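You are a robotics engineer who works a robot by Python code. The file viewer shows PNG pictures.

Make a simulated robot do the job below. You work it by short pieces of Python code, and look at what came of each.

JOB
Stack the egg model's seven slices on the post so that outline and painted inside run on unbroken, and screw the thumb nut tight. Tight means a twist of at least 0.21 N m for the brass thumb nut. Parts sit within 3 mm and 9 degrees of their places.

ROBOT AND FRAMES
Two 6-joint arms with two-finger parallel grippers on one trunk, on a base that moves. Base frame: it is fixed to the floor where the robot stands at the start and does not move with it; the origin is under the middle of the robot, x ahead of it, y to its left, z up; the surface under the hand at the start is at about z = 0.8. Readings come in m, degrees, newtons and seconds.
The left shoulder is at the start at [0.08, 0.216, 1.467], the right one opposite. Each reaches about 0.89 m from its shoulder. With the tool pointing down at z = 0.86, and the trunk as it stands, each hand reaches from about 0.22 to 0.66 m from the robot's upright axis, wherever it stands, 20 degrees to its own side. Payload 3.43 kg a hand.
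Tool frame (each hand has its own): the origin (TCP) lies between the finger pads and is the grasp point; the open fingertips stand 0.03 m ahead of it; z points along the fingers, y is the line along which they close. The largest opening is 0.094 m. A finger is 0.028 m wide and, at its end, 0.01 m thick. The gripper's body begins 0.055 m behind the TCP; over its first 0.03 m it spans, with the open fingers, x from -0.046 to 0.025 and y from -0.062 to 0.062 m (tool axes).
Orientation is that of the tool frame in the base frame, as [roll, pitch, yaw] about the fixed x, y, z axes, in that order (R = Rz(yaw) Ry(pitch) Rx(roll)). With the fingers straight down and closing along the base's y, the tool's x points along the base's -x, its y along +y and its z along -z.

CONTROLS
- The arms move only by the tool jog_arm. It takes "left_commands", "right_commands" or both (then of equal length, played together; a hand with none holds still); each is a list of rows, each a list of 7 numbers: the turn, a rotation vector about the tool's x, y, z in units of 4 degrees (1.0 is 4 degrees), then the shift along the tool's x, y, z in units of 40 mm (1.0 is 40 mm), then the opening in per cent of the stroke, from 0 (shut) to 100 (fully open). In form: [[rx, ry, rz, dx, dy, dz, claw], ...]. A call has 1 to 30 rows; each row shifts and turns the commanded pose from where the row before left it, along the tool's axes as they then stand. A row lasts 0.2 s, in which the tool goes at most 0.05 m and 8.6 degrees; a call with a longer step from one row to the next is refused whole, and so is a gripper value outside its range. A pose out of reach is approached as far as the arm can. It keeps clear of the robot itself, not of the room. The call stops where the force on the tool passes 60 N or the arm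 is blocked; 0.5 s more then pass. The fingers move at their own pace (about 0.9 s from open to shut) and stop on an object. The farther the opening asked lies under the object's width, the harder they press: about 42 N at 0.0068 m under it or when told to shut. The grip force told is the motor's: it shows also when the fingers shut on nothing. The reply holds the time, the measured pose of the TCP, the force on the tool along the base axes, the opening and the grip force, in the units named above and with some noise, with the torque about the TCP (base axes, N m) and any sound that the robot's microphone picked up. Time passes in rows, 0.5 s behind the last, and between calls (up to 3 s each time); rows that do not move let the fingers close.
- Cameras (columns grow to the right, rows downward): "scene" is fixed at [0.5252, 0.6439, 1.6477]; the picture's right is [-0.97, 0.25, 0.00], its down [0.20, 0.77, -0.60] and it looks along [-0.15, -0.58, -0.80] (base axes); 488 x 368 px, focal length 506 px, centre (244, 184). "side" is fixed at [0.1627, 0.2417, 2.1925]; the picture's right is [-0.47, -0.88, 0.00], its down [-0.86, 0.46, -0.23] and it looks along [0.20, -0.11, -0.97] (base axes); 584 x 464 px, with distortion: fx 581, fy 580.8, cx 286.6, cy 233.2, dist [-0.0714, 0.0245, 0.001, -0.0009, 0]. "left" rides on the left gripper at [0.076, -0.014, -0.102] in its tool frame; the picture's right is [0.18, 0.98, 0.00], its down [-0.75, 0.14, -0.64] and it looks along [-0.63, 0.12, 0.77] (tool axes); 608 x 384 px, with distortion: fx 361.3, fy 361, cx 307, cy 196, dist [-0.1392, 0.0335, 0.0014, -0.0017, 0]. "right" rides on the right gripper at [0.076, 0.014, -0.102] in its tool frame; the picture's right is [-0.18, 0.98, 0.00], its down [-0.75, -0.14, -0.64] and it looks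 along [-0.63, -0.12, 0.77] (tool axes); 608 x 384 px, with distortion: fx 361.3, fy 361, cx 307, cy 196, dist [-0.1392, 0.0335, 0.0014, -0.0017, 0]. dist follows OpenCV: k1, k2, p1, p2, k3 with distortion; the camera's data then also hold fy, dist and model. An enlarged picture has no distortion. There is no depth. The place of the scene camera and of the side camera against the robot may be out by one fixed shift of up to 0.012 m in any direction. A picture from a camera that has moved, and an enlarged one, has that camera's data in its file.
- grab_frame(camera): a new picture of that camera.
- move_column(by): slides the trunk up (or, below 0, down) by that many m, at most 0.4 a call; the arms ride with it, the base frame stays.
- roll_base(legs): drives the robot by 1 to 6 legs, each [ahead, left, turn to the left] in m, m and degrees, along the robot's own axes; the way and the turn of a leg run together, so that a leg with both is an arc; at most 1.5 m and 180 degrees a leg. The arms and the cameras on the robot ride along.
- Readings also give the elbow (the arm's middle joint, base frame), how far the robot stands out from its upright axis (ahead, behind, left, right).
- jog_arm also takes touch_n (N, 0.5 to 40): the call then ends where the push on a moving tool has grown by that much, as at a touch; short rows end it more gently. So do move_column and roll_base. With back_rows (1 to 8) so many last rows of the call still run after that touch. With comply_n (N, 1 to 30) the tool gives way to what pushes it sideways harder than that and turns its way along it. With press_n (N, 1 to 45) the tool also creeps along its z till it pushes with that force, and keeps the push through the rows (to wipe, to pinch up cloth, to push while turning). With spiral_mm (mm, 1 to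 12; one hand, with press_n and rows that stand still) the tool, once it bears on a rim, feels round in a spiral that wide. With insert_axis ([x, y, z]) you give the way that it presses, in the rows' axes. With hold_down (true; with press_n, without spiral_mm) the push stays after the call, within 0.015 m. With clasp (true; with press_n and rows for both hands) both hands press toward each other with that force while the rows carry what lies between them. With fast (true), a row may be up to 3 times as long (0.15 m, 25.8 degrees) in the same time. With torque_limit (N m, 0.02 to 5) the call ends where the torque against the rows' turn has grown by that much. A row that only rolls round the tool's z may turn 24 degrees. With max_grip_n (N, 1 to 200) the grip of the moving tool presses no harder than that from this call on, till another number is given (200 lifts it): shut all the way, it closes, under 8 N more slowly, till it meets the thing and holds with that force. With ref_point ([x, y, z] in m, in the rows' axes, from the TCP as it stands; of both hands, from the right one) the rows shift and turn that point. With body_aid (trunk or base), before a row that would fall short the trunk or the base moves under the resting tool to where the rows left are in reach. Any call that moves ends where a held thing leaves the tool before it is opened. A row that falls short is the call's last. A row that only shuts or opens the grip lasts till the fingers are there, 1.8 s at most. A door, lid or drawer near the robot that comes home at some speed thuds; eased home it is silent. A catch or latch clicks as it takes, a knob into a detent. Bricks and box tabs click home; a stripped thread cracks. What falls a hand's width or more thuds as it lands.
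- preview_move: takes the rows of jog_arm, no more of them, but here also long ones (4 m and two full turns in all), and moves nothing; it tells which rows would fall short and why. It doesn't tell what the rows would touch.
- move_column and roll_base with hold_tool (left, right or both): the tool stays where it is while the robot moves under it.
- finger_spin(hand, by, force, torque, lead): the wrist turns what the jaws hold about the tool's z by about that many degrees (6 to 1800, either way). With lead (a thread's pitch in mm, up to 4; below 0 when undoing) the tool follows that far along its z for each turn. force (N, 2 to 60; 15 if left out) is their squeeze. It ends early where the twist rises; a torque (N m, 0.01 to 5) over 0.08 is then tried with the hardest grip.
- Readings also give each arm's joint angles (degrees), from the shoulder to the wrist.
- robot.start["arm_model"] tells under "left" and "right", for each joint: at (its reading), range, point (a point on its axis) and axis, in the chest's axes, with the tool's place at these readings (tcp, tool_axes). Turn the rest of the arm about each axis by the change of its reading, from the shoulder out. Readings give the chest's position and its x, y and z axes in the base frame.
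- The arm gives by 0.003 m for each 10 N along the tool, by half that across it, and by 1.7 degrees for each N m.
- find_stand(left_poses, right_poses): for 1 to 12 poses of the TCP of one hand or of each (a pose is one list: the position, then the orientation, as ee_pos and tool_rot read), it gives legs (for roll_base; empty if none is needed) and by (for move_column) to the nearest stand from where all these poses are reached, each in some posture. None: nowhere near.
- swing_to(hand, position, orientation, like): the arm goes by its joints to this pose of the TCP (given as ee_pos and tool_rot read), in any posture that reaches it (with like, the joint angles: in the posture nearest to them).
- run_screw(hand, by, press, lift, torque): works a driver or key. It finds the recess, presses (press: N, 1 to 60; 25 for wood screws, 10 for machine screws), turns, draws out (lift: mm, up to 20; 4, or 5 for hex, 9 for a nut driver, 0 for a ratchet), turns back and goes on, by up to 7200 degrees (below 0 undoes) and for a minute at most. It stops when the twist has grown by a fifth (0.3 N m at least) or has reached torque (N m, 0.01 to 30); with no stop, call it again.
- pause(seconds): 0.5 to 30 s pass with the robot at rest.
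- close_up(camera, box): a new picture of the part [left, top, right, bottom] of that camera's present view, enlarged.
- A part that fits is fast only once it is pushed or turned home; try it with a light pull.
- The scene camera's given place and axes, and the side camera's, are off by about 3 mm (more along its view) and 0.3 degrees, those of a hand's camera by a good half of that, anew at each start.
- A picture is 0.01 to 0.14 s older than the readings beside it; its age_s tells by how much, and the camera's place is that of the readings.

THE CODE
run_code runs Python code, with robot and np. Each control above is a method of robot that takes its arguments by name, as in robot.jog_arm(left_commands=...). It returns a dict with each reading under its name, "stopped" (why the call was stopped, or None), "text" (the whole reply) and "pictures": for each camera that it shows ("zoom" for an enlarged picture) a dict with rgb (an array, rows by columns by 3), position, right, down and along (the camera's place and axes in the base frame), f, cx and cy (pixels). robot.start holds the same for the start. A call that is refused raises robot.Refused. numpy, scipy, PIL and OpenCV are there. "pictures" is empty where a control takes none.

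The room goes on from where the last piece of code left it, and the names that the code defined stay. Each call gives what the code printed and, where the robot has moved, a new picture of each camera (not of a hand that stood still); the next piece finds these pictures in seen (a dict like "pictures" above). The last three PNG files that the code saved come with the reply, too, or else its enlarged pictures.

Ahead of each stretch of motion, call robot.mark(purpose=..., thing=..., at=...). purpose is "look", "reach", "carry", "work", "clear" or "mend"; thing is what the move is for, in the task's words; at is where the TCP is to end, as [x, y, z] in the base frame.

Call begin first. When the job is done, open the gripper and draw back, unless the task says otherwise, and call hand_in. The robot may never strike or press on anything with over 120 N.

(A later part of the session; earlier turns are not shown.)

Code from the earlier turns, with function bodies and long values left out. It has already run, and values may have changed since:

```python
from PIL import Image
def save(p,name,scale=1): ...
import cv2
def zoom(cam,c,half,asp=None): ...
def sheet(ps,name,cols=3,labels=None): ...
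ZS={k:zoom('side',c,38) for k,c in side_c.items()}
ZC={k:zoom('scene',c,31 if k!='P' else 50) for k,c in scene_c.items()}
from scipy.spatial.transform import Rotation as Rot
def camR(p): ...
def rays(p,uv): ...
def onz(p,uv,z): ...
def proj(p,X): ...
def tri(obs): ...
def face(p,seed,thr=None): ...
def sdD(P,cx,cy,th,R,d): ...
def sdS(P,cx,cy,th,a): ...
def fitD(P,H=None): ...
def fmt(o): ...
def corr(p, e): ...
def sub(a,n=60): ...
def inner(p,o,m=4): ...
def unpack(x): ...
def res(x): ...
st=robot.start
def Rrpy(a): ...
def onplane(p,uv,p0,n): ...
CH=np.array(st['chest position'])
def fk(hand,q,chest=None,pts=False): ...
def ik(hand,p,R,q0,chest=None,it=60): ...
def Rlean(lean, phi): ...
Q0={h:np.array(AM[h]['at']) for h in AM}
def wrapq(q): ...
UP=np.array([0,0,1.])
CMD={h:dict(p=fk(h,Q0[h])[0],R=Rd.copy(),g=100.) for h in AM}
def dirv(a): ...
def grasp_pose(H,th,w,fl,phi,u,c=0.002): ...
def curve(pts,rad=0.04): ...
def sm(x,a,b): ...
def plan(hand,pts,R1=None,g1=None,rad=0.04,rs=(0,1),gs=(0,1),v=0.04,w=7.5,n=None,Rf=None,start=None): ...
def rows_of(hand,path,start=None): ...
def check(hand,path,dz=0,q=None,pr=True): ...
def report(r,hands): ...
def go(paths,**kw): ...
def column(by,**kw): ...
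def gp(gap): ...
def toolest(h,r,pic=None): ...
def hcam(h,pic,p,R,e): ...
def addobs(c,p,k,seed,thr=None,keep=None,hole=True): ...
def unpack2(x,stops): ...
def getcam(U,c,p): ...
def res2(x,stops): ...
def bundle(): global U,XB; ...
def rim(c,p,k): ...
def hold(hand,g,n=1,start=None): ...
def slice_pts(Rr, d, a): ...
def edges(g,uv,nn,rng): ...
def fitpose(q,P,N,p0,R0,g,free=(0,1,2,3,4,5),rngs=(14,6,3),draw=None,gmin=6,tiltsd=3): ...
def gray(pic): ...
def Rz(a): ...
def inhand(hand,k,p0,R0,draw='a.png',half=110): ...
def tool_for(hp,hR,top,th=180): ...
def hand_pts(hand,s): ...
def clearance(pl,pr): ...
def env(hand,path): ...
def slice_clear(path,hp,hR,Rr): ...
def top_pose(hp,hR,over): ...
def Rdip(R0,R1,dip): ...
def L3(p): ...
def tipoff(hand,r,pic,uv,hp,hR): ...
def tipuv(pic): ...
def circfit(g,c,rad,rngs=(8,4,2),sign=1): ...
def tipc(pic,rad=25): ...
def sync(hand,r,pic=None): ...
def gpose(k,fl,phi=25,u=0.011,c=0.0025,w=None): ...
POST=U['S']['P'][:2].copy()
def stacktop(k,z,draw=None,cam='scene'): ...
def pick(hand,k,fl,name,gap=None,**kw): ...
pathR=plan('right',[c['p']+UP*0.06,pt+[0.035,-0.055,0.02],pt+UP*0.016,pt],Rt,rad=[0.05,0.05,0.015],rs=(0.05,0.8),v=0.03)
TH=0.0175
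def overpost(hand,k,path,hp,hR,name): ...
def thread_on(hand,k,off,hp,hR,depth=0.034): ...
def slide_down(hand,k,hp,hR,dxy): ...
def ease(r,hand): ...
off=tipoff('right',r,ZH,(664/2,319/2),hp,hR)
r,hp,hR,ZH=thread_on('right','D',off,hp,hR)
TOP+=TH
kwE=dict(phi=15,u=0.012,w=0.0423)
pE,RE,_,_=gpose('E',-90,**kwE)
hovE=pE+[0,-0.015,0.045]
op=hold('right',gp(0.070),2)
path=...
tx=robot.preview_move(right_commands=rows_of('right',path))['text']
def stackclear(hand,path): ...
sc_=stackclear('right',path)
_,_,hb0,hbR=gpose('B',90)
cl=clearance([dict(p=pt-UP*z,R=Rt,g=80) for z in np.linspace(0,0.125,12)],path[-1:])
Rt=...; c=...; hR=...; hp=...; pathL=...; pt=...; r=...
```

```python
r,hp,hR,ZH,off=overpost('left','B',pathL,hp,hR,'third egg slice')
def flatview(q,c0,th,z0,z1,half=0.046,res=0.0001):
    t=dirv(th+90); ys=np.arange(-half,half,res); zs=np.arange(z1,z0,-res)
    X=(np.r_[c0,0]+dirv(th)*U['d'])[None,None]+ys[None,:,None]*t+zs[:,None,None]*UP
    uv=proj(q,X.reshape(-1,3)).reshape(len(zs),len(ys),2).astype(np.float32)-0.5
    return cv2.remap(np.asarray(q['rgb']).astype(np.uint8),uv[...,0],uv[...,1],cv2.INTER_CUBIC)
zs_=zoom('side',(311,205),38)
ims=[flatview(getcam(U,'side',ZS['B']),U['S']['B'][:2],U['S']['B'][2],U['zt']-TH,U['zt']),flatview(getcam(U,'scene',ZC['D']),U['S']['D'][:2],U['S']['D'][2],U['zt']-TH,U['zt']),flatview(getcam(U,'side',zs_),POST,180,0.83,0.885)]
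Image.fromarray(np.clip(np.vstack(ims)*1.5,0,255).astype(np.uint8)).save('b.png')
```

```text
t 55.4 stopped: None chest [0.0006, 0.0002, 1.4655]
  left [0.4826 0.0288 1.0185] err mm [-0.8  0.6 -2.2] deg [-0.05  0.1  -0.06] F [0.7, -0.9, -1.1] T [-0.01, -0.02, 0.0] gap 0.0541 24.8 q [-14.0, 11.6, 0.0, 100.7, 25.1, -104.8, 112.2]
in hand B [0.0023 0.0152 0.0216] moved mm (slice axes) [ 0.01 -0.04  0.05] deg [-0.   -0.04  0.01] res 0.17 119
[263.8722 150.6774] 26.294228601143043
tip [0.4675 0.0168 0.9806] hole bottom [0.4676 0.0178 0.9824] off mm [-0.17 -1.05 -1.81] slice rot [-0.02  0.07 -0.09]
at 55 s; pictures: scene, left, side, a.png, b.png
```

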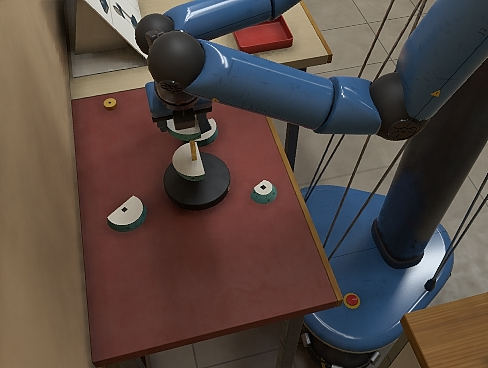

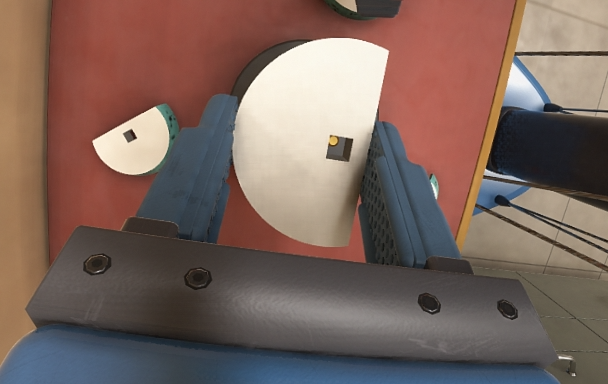

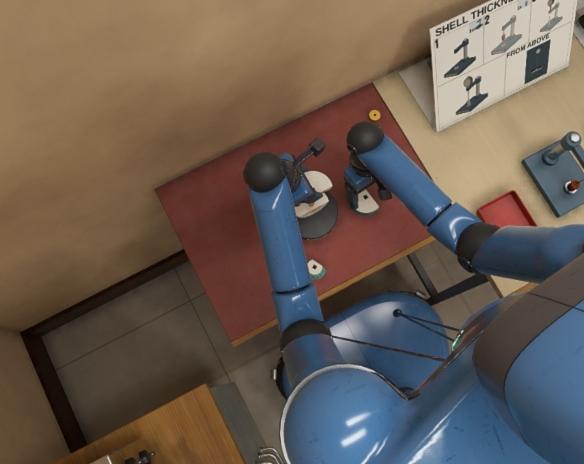

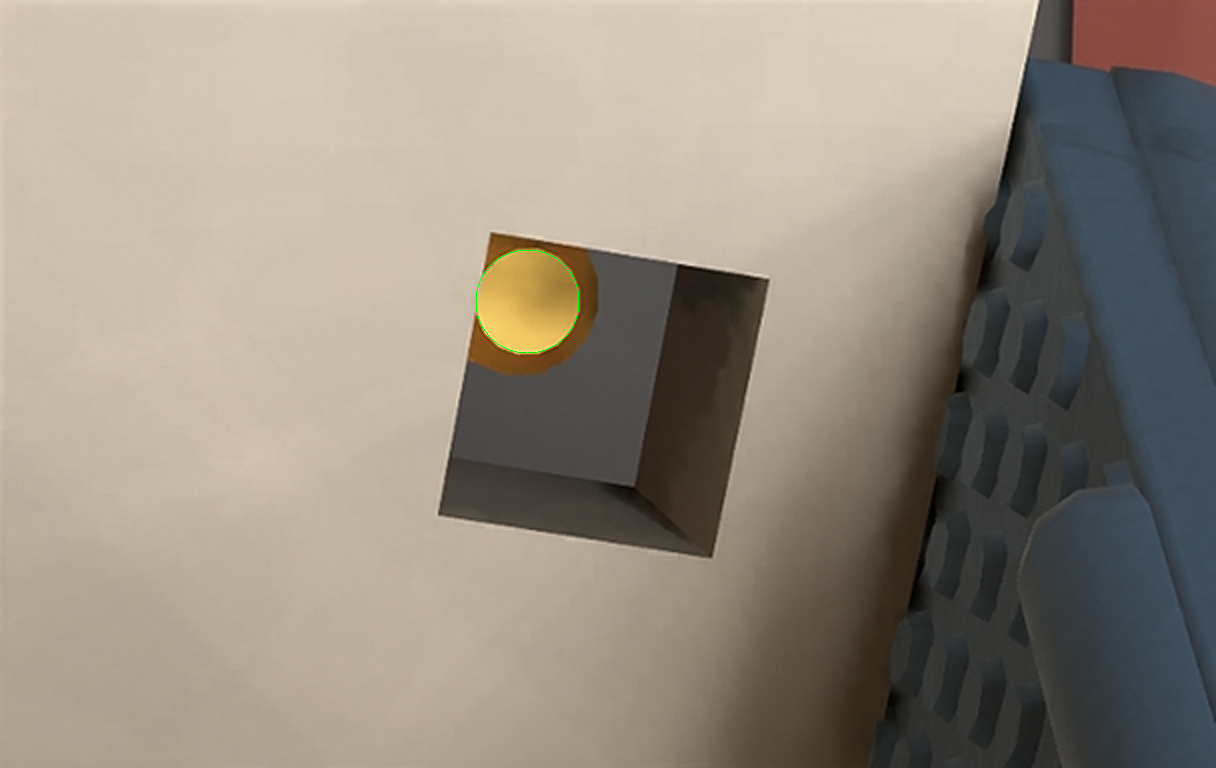

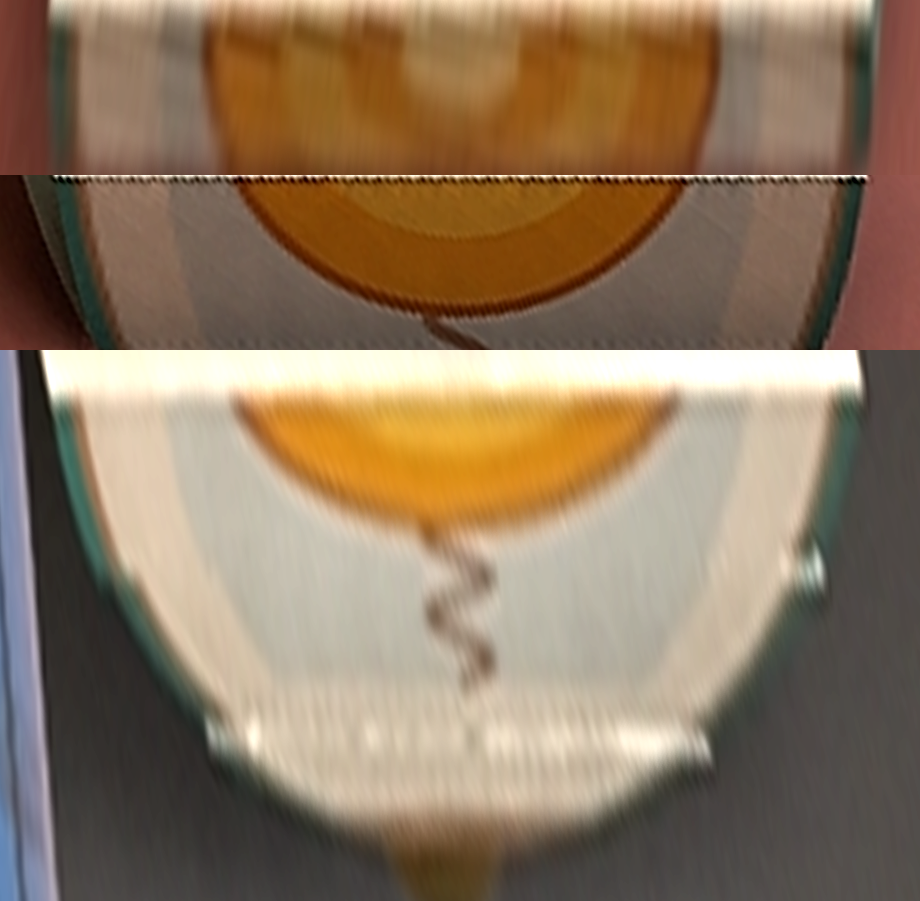

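```python
off[0]-=0.0003
r,hp,hR,ZH=thread_on('left','B',off,hp,hR,0.032)
if r['stopped'] is None and np.abs(r['left_mean force']).max()<4:
    r=slide_down('left','B',hp,hR,ease(r,'left'))
kwC=dict(phi=0,u=0.0135,w=0.040,c=0.002)
pC,RC,hc0,hcR=gpose('C',-90,**kwC); print(pC)
for dz in (-0.05,-0.06): print(ik('left',pC,RC,Q0['left'],CH+UP*dz))
for dz in (0.02,0.035): print(ik('left',*top_pose(hc0,hcR,0.02),Q0['left'],CH+UP*dz))
_,_,he0,heR=gpose('E',-90,**kwE); ptE,RtE=top_pose(he0,heR,0.02)
insE=[dict(p=ptE-UP*z,R=RtE,g=80) for z in np.linspace(0,0.105,12)]
for w_ in ([0.56,0.19,0.95],[0.55,0.17,0.95],[0.53,0.17,0.95]):
    print(w_,clearance([dict(p=np.array(w_),R=RC,g=80)],insE),clearance([dict(p=np.array(w_),R=Rlean(60,12),g=80)],insE))
print(hand_pts('left',dict(p=pC,R=RC,g=80))[0][-2:])
```

```text
t 58.0 stopped: None chest [0.0011, -0.0003, 1.4655]
  left [0.4823 0.0278 0.9878] err mm [-0.2 -0.1  1.4] deg [ 0.05 -0.04 -0.06] F [2.1, 0.0, -0.6] T [0.0, -0.04, 0.03] gap 0.0541 25.2 q [-14.1, 10.4, 0.0, 96.9, 24.5, -100.0, 110.1]
mean F [2.45, 0.17, -0.11]
in hand B [0.0023 0.0152 0.0216] moved mm (slice axes) [-0.02 -0.01  0.02] deg [ 0.06 -0.14 -0.01] res 0.17 120
t 62.1 stopped: stopped in row 18 (left hand): the force on the tool changed by as much as was asked; the commanded pose now lies on the row's line, as far along as the tool got chest [0.0005, -0.0003, 1.4655]
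  left [0.4829 0.0277 0.9177] err mm [-1.4 -0.1  6.9] deg [-0.    0.16  0.06] F [1.2, -1.1, -0.9] T [-0.03, -0.04, 0.04] gap 0.0541 24.6 q [-14.1, 9.7, 0.0, 84.8, 24.2, -88.6, 104.9]
19 rows
in hand B [0.0023 0.0152 0.0216] moved mm (slice axes) [-0.03 -0.01  0.04] deg [ 0.06 -0.4   0.01] res 0.13 97
bottom [0.4681 0.0167 0.8808] seat 0.8796999999999999
[0.6113 0.0668 0.8304]
(array([-15.7134,  39.0112,   0.    ,  35.0328,   0.0106, -74.059 ,  50.6668]), np.float64(33.03276647965799))
(array([-15.7132,  37.6621,   0.    ,  39.451 ,   0.0104, -77.1281,  50.6671]), np.float64(37.45100032034672))
(array([ -26.345 ,   16.997 ,    0.    ,   95.4102,    0.0138, -112.42  ,  -63.6597]), np.float64(2.5799887476457))
(array([ -26.3455,   16.3997,    0.    ,   93.4997,    0.0136, -109.9123,  -63.6599]), np.float64(5.087740533626786))
[0.56, 0.19, 0.95] 0.0245 0.0402
[0.55, 0.17, 0.95] 0.0051 0.0181
[0.53, 0.17, 0.95] 0.0119 0.0092
[[0.5521 0.0066 0.9424]
 [0.5718 0.0273 0.9504]]
at 62 s; pictures: scene, left, side, b.png, a.png
```

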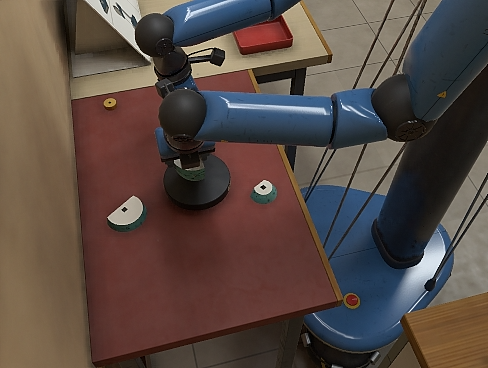

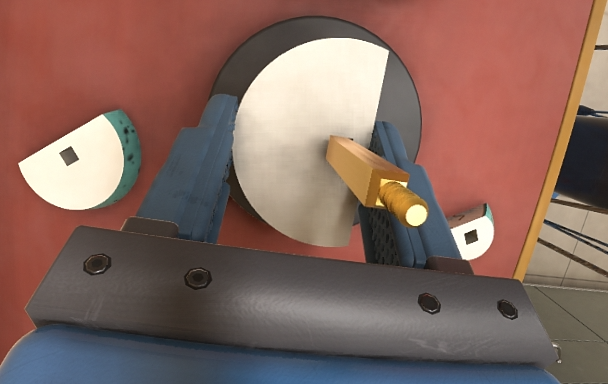

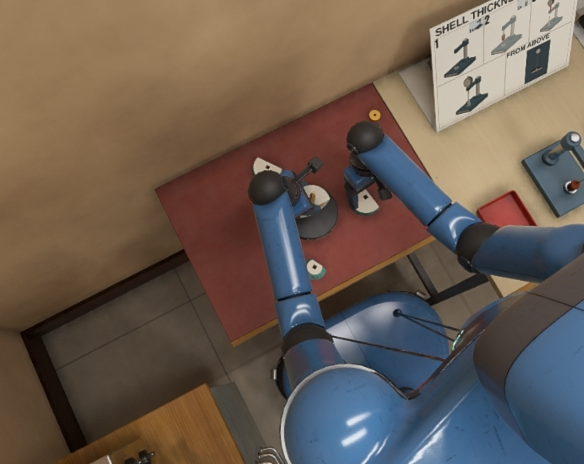

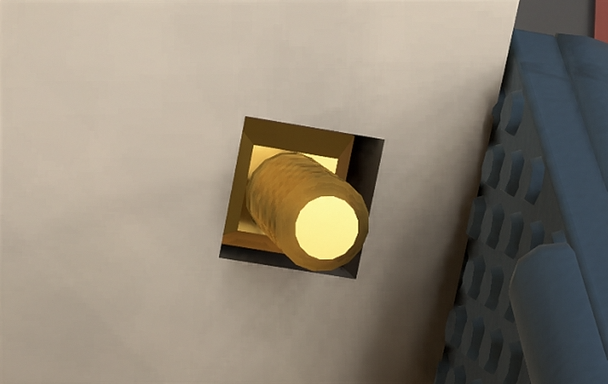

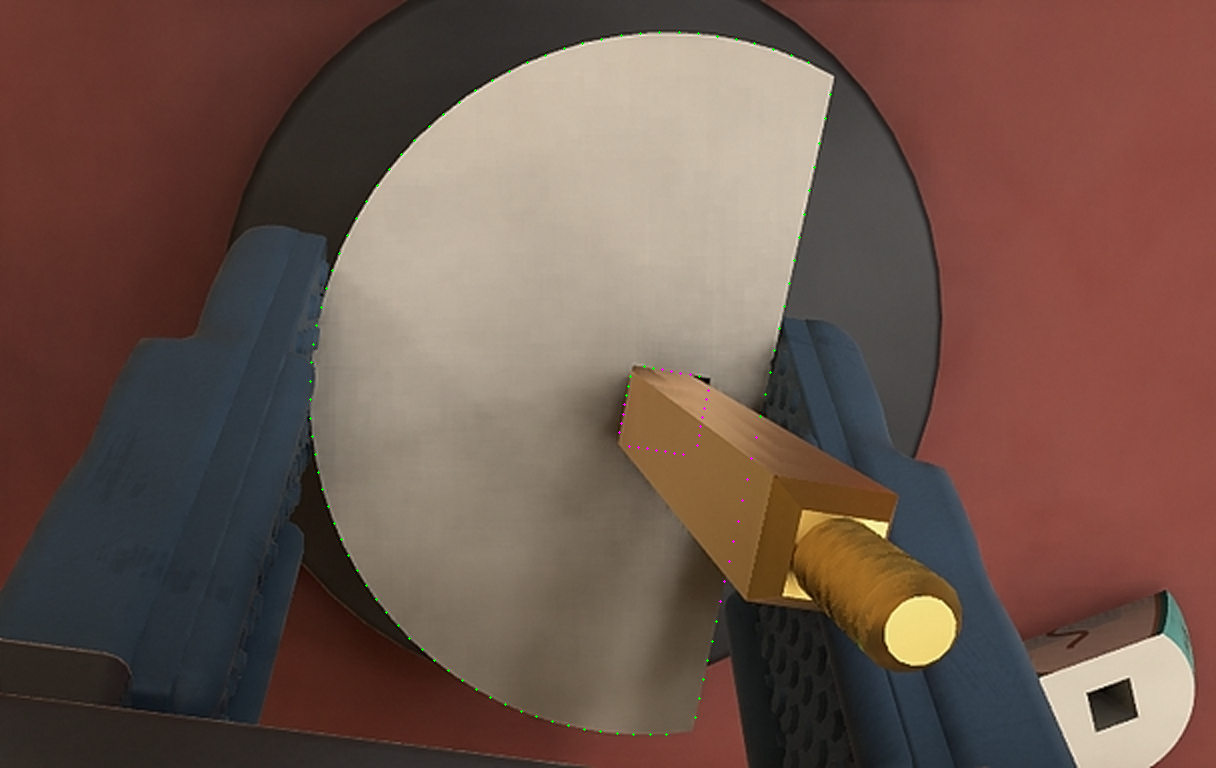

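```python
TOP+=TH
c=CMD['left']; op=hold('left',gp(0.070),2); wait=np.array([0.555,0.19,0.95])
path=op+plan('left',[c['p']+[0,0.07,0.03],wait],Rlean(60,12),gp(0.074),rad=0.05,rs=(0.3,1),gs=(0,0.3),start=op[-1],v=0.035)
check('left',path); env('left',path); tx=robot.preview_move(left_commands=rows_of('left',path))['text']; print(tx)
assert tx.startswith('every') and stackclear('left',path)>=5
robot.mark(purpose='clear',thing='third egg slice; on toward the fifth',at=L3(wait))
r=go({'left':path}); sync('left',r,robot.grab_frame(camera='left')['pictures']['left'])
stacktop('B',TOP)
def look_slice(hand,r,k,half=90,draw=None):
    pic=robot.grab_frame(camera=hand)['pictures'][hand]; tp,tR,_=toolest(hand,r,pic); s=U['S'][k]; p0=np.r_[s[:2],U['zt']]
    pic=zoom(hand,proj(hcam(hand,pic,tp,tR,U['E'][hand]),p0-dirv(s[2])*0.008)[0],half); q=hcam(hand,pic,tp,tR,U['E'][hand])
    p,R,e,n=fitpose(q,*slice_pts(s[3],U['d'],U['a']),p0,Rz(s[2]),gray(pic),free=(0,1,2,5),draw=draw)
    print('seen',k,'off mm',np.round((p-p0)*1e3,2),'yaw',np.degrees(Rot.from_matrix(R@Rz(s[2]).T).as_rotvec())[2].round(2),round(e,2),n)
    CMD[hand]=dict(CMD[hand],p=tp-(p-p0)*0.8,R=tR); assert np.linalg.norm(p-p0)<0.004
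look_slice('right',r,'E')
def pick(hand,k,fl,name,force=25,**kw):
    p,R,hp0,hR0=gpose(k,fl,**kw)
    robot.mark(purpose='reach',thing=name,at=L3(p))
    path=plan(hand,[p+UP*0.022,p],R,gp((kw.get('w') or U['S'][k][3])+0.012+0.013),v=0.012,rad=0.012); path+=hold(hand,0,3,path[-1]); check(hand,path)
    r=go({hand:path},max_grip_n=force); print(r.get(hand+'_mean force'))
    hp,hR=inhand(hand,k,hp0,hR0); sync(hand,r,robot.grab_frame(camera=hand)['pictures'][hand])
    return r,hp,hR
r,hp,hR=pick('right','E',-90,'fourth egg slice',**kwE)
pt,Rt=top_pose(hp,hR,0.005); c=CMD['right']
pathR=plan('right',[c['p']+[0.005,-0.002,0.05],pt+[-0.015,-0.07,0.02],pt+UP*0.016,pt],Rt,rad=[0.05,0.05,0.015],rs=(0.06,0.6),v=0.028)
check('right',pathR); env('right',pathR); slice_clear(pathR,hp,hR,0.043); stackclear('right',pathR); print(clearance([CMD['left']],pathR),robot.preview_move(right_commands=rows_of('right',pathR))['text'])
```

```text
left 11 margins [26, 26, 25, 23, 19, 15, 13, 12, 11, 11, 12] q [   1.   23.    0.   74.   11. -103.   61.]
left post clearance 0.005 max x 0.627
every row is in reach
finger-stack mm [7, 7, 8, 9, 15, 31, 56, 79, 105, 123, 132]
t 65.2 stopped: None chest [0.0006, -0.0001, 1.4655]
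  left [0.5548 0.1898 0.9518] err mm [-0.2 -0.2  1.8] deg [-0.04  0.13 -0.02] F [0.2, 0.5, -0.5] T [-0.02, -0.04, 0.01] gap 0.0741 0.0 q [1.2, 23.2, 0.0, 74.3, 10.6, -103.7, 60.7]
stack top B [0.4674 0.017  0.895 ] yaw 1.37 1.1202897683526092 27
seen E off mm [-0.55  0.08 -0.05] yaw 0.1 0.2 128
right 10 margins [11, 12, 14, 16, 18, 20, 20, 20, 20, 20] q [-16.  14.   0.  66.   2. -95.   8.]
t 68.0 stopped: None chest [0.0003, -0.0002, 1.4655]
  right [ 0.4437 -0.107   0.8319] err mm [ 1.  -0.8 -1.5] deg [ 0.06  0.31 -0.17] F [-0.6, 0.7, 1.8] T [0.01, 0.0, -0.02] gap 0.0537 25.0 q [-15.4, 14.6, 0.0, 65.0, 2.3, -94.6, 8.2]
[-0.35, 0.02, 1.05]
in hand E [ 0.0028 -0.0151  0.0185] moved mm (slice axes) [-0.01 -0.74  0.32] deg [-0.25 -0.01  0.09] res 0.01 128
right 20 margins [18, 16, 13, 12, 10, 9, 9, 8, 8, 8, 8, 8, 8, 8, 6, 3, 3, 4, 7, 8] q [ -23.   16.    0.   98.   14. -107.  118.]
right post clearance 0.0051 max x 0.552
slice rim-to-post, height over tip (mm) [(100, -173), (100, -159), (98, -144), (95, -132), (92, -121), (89, -111), (85, -101), (81, -92), (76, -82), (71, -73), (66, -63), (60, -53), (55, -42), (48, -29), (40, -12), (25, 11), (1, 23), (-26, 22), (-42, 14), (-43, 5)]
finger-stack mm [66, 67, 68, 67, 64, 59, 54, 49, 45, 41, 37, 39, 47, 56, 73, 96, 108, 107, 99, 90]
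0.0639 every row is in reach
at 68 s; pictures: scene, right, left, side, a.png
```

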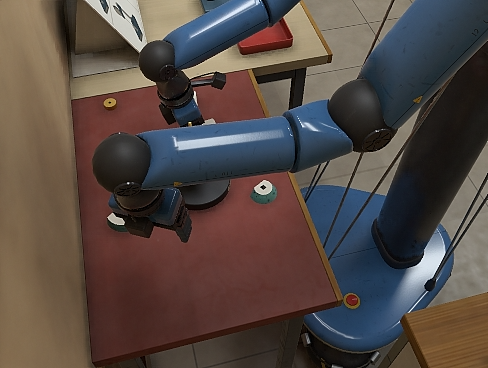

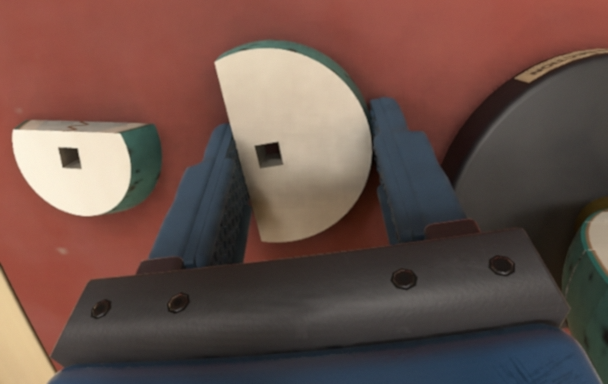

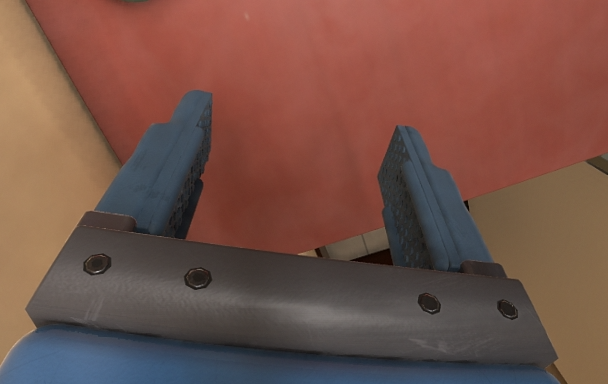

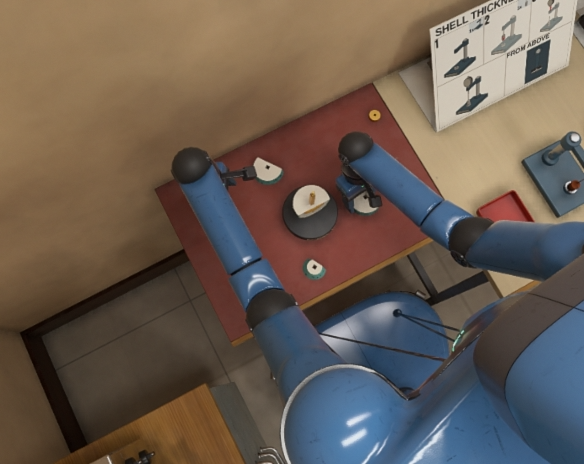

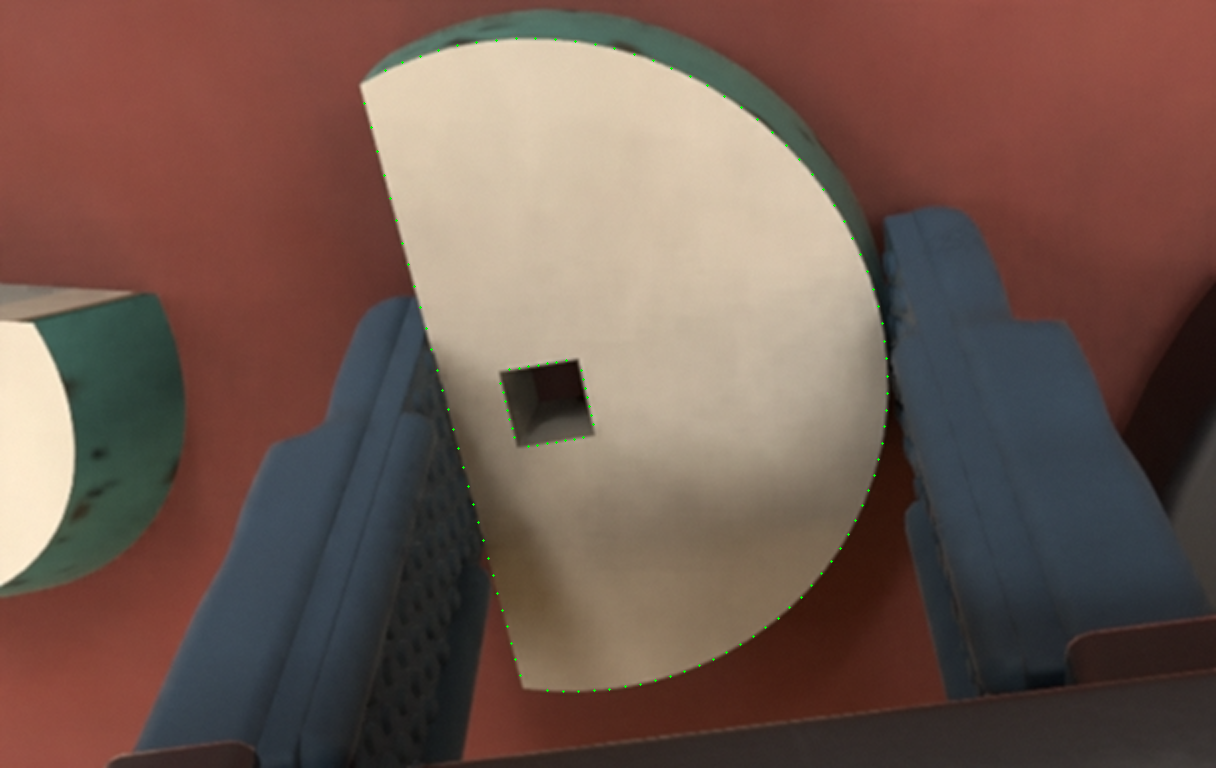

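```python
zs_=zoom('side',(311,205),38)
Image.fromarray(np.clip(flatview(getcam(U,'side',zs_),POST,180,0.83,0.905)*1.4,0,255).astype(np.uint8)).save('b.png')
stacktop('B',TOP,cam='side')
r,hp,hR,ZH,off=overpost('right','E',pathR,hp,hR,'fourth egg slice')
```

```text
stack top B [0.4676 0.017  0.8991] yaw -0.16 0.24291469372580668 100
t 72.5 stopped: None chest [0.0006, -0.0005, 1.4655]
  right [0.4823 0.0094 1.0196] err mm [-1.  -0.1 -0.6] deg [-0.05 -0.28  0.22] F [0.3, 0.3, -1.1] T [-0.02, -0.03, -0.01] gap 0.0537 24.4 q [-23.4, 15.2, 0.0, 98.4, 13.9, -106.9, 118.1]
in hand E [ 0.0027 -0.0151  0.0186] moved mm (slice axes) [ 0.01  0.02 -0.08] deg [ 0.03 -0.2  -0.  ] res 0.12 118
[354.5744 115.2786] 27.803414960299374
tip [0.4678 0.0154 0.9806] hole bottom [0.4676 0.0165 0.9857] off mm [ 0.13 -1.18 -5.17] slice rot [-0.11 -0.12  0.19]
at 72 s; pictures: scene, right, side, b.png, a.png
```

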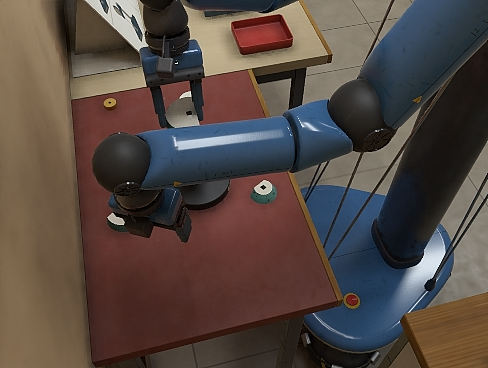

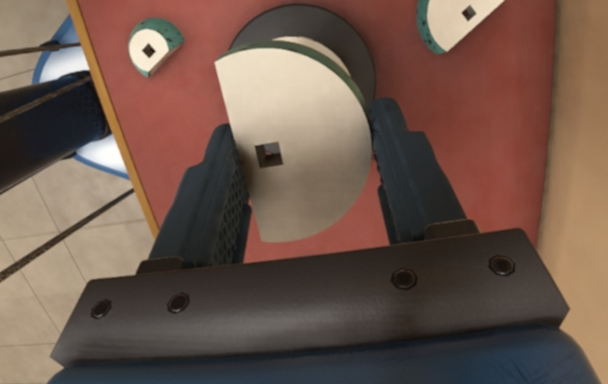

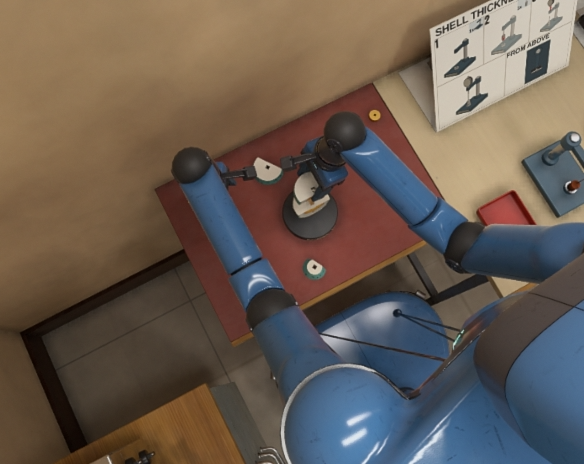

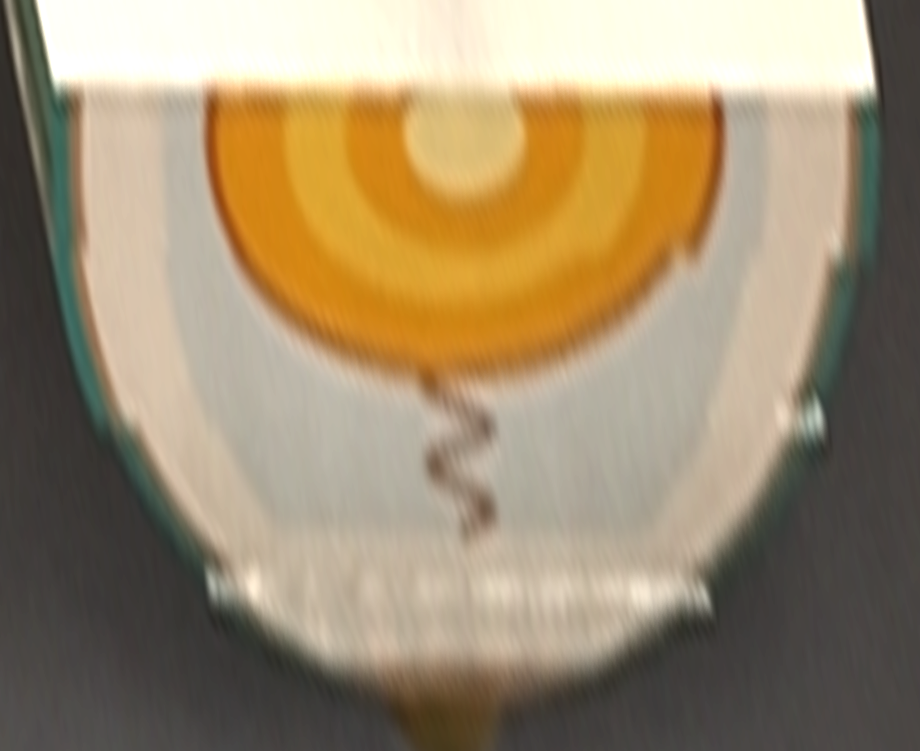

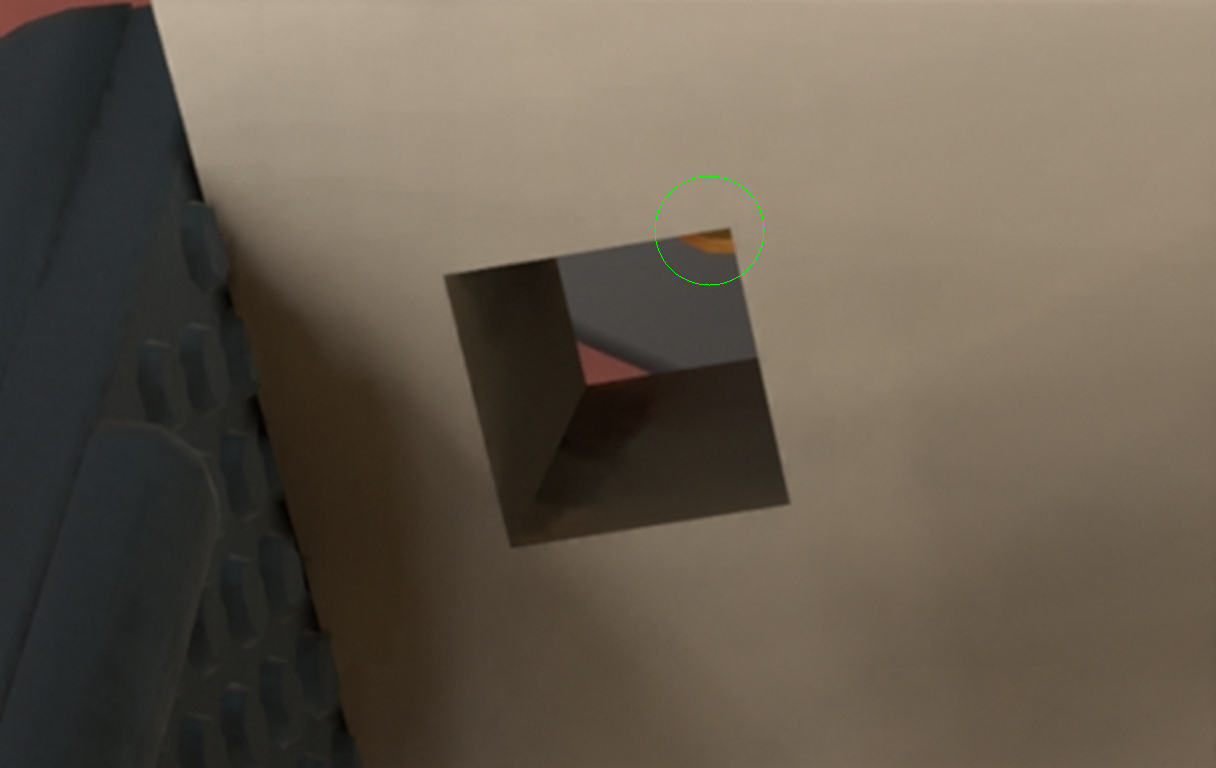

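```python
def known_off(hand,hp,hR):
    c=CMD[hand]; o=np.r_[POST,U['ztip']]-(c['p']+c['R']@(hp-hR[:,2]*TH)); print('off by readings',np.round(o*1e3,2)); return o
off=0.6*tipoff('right',r,ZH,(722/2,190/2),hp,hR)+0.4*known_off('right',hp,hR)
r,hp,hR,ZH=thread_on('right','E',off,hp,hR)
if r['stopped'] is None and np.abs(r['right_mean force']).max()<4:
    r=slide_down('right','E',hp,hR,ease(r,'right'))
```

```text
tip [0.4686 0.0168 0.9806] hole bottom [0.4676 0.0165 0.9857] off mm [ 0.95  0.3  -5.17] slice rot [-0.11 -0.12  0.19]
off by readings [ 0.5   0.43 -5.17]
t 75.0 stopped: None chest [0.0006, -0.0007, 1.4655]
  right [0.4831 0.0084 0.9851] err mm [-0.4 -1.1 -1.5] deg [-0.29 -0.08  0.22] F [-0.2, -2.2, -0.3] T [-0.04, 0.0, 0.05] gap 0.0537 24.5 q [-23.4, 14.1, 0.0, 93.7, 13.5, -101.3, 116.7]
mean F [-0.29, -2.87, -0.26]
in hand E [ 0.0027 -0.0151  0.0185] moved mm (slice axes) [-0.02  0.01  0.06] deg [-0.1  -0.12 -0.04] res 0.03 115
t 78.8 stopped: stopped in row 16 (right hand): the force on the tool changed by as much as was asked; the commanded pose now lies on the row's line, as far along as the tool got chest [0.0007, -0.0001, 1.4655]
  right [0.4825 0.0095 0.9317] err mm [-0.8  1.2  4.7] deg [ 0.58  0.19 -0.33] F [0.2, 0.1, 0.9] T [0.05, 0.03, -0.02] gap 0.0537 24.4 q [-23.0, 12.9, 0.0, 85.3, 13.8, -91.9, 114.4]
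16 rows
in hand E [ 0.0028 -0.0151  0.0185] moved mm (slice axes) [ 0.   -0.02  0.06] deg [-0.03 -0.1  -0.05] res 0.01 88
bottom [0.4676 0.0165 0.8973] seat 0.8971999999999999
at 79 s; pictures: scene, right, side, b.png, a.png
```

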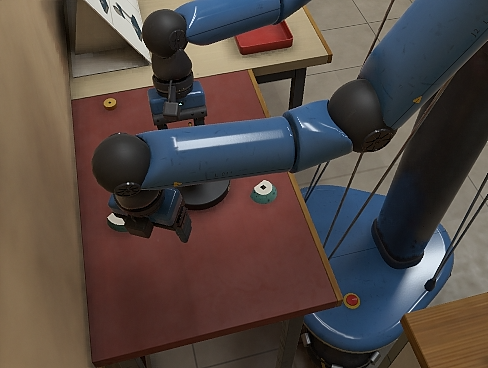

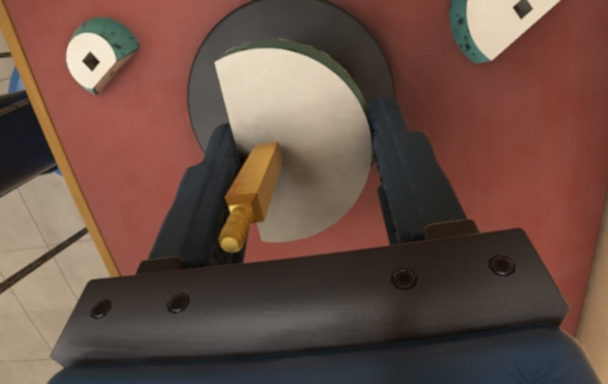

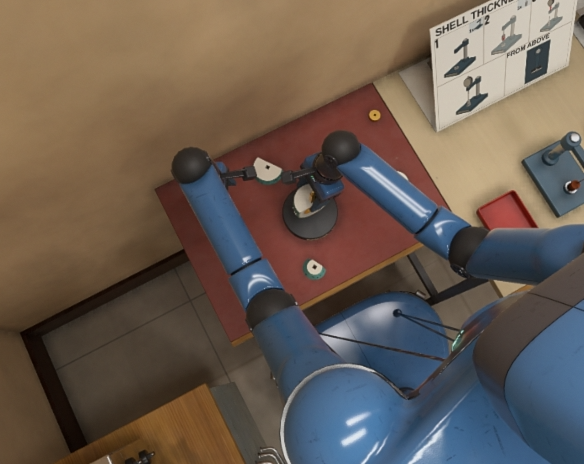

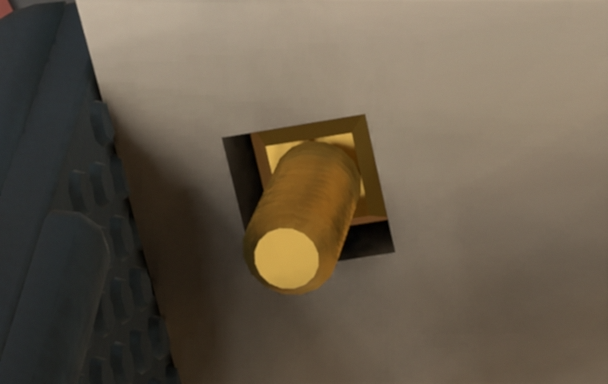

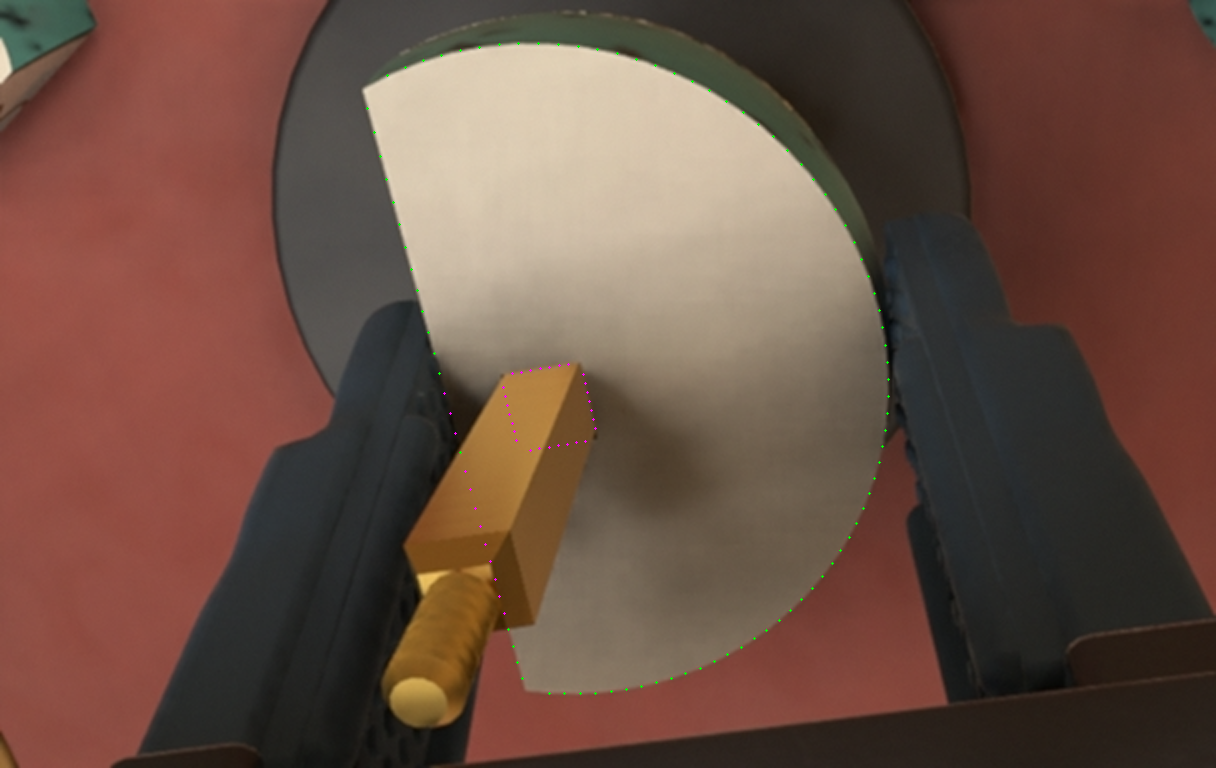

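```python
TOP+=TH
kwF=dict(phi=0,u=0.0135,w=0.0347,c=0.002)
pF,RF_,_,_=gpose('F',-90,**kwF); hovF=pF+UP*0.05
c=CMD['right']; op=hold('right',gp(0.070),2)
path=op+plan('right',[c['p']+[0,-0.06,0.02],hovF+[0,0.03,0.04],hovF],RF_,gp(0.070),rad=0.05,rs=(0.3,1),start=op[-1],v=0.035)
check('right',path); env('right',path); env('right',path[5:]); tx=robot.preview_move(right_commands=rows_of('right',path))['text']; print(tx)
assert tx.startswith('every') and stackclear('right',path)>=5
robot.mark(purpose='clear',thing='fourth egg slice; on toward the sixth',at=L3(hovF))
r=go({'right':path})
robot.mark(purpose='reach',thing='fifth egg slice',at=L3(pC))
r=column(-0.055,hold_tool='right'); sync('left',r,robot.grab_frame(camera='left')['pictures']['left'])
path=plan('left',[pC+[0,0.02,0.06],pC+UP*0.04],RC,gp(0.074),rad=0.04,rs=(0,1),v=0.03)
check('left',path); env('left',path); tx=robot.preview_move(left_commands=rows_of('left',path))['text']; print(tx,clearance(path,[CMD['right']]))
print(np.array([hand_pts('left',s)[0][-2] for s in path]))
```

```text
right 11 margins [23, 23, 22, 20, 17, 16, 15, 15, 18, 20, 22] q [ -1.   2.   0.  92.   0. -93.  97.]
right post clearance 0.0053 max x 0.55
right post clearance 0.0787 max x 0.539
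every row is in reach
finger-stack mm [7, 7, 7, 9, 17, 51, 85, 118, 149, 166, 173]
t 81.9 stopped: None chest [0.0004, -0.0003, 1.4655]
  right [ 0.4486 -0.2102  0.8816] err mm [ 1.7 -0.7  1.2] deg [-0.12 -0.19  0.36] F [-0.2, 0.0, -0.4] T [0.02, -0.05, 0.01] gap 0.0696 0.0 q [-1.0, 1.6, 0.0, 91.8, -0.2, -93.2, 96.7]
t 83.5 stopped: None chest [0.0014, 0.0002, 1.4102]
  left [0.5547 0.1898 0.8965] err mm [-0.2  0.8  0. ] deg [-0.   -0.02  0.03] F [0.4, 0.0, 0.4] T [0.01, 0.03, -0.01] gap 0.0741 0.1 q [1.2, 23.2, 0.0, 74.3, 10.5, -103.7, 60.7]
  right [ 0.4477 -0.2095  0.8828] err mm [ 0.8 -0.   2.4] deg [-0.22 -0.18  0.36] F [0.0, -0.1, -0.3] T [0.03, 0.01, -0.01] gap 0.0696 0.0 q [-1.0, 1.9, 0.0, 101.4, -0.2, -103.1, 96.7]
left 7 margins [12, 14, 16, 19, 23, 27, 29] q [-16.  35.   0.  52.   0. -86.  51.]
left post clearance 0.0576 max x 0.666
every row is in reach 0.114
[[0.5414 0.1224 1.022 ]
 [0.5446 0.1045 1.0194]
 [0.5493 0.0784 1.0152]
 [0.554  0.0531 1.0106]
 [0.5563 0.0283 1.0013]
 [0.5546 0.0131 0.9899]
 [0.5521 0.0066 0.9824]]
at 83 s; pictures: scene, right, left, side
```

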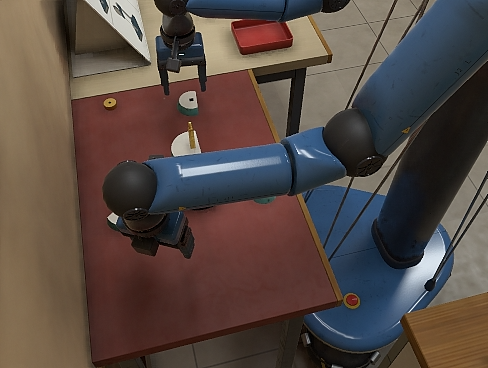

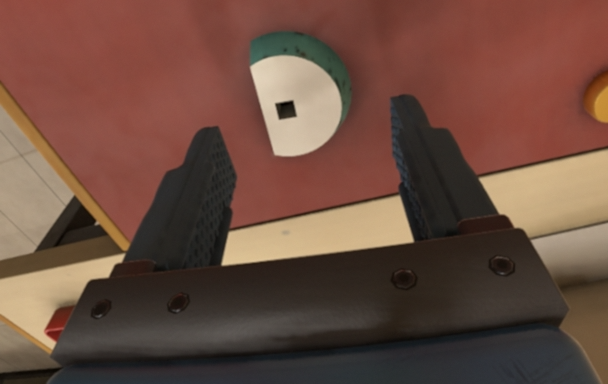

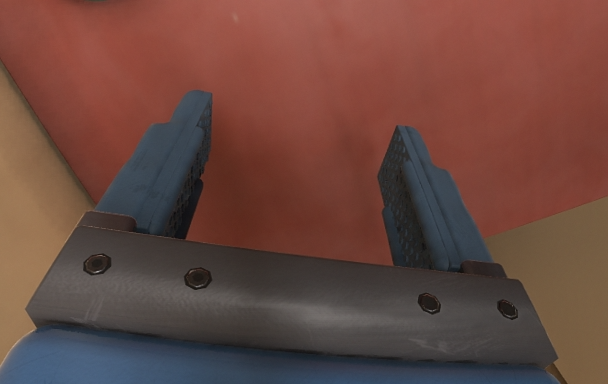

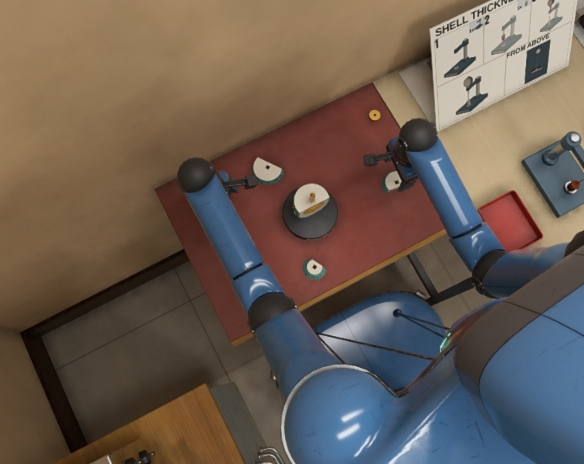

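```python
r=go({'left':path}); look_slice('left',r,'C',half=75,draw='b.png')
r,hp,hR=pick('left','C',-90,'fifth egg slice',**kwC)
print('fingertip over slice bottom mm',((np.array([0,0,0.0297])-hp)@hR[:,2]+TH)*1e3)
```

```text
t 85.2 stopped: None chest [0.0015, 0.0001, 1.4102]
  left [0.6124 0.0659 0.8709] err mm [ 1.1 -0.9  0.5] deg [ 0.11 -0.16  0.03] F [0.4, 0.0, 0.6] T [-0.01, 0.03, 0.0] gap 0.0741 0.0 q [-15.8, 34.8, 0.0, 51.2, -0.2, -85.9, 50.8]
seen C off mm [ 1.66 -0.33  0.18] yaw 0.02 0.02 124
left 9 margins [29, 31, 33, 36, 38, 37, 37, 37, 37] q [-16.  38.   0.  39.   0. -76.  51.]
t 88.1 stopped: None chest [0.0015, 0.0001, 1.4102]
  left [0.611  0.0676 0.8301] err mm [-0.3  0.8 -0.3] deg [0.02 0.14 0.23] F [-0.3, -0.1, 1.1] T [-0.04, 0.01, 0.01] gap 0.0513 22.9 q [-15.6, 37.9, 0.0, 38.0, 0.1, -75.9, 50.7]
[0.22, -0.08, 1.12]
in hand C [-0.0005 -0.0138  0.0137] moved mm (slice axes) [-0.19  0.54  0.77] deg [ 0.06 -0.04  0.16] res 0.05 119
fingertip over slice bottom mm 1.5408529290760822
at 88 s; pictures: scene, left, side, b.png, a.png
```

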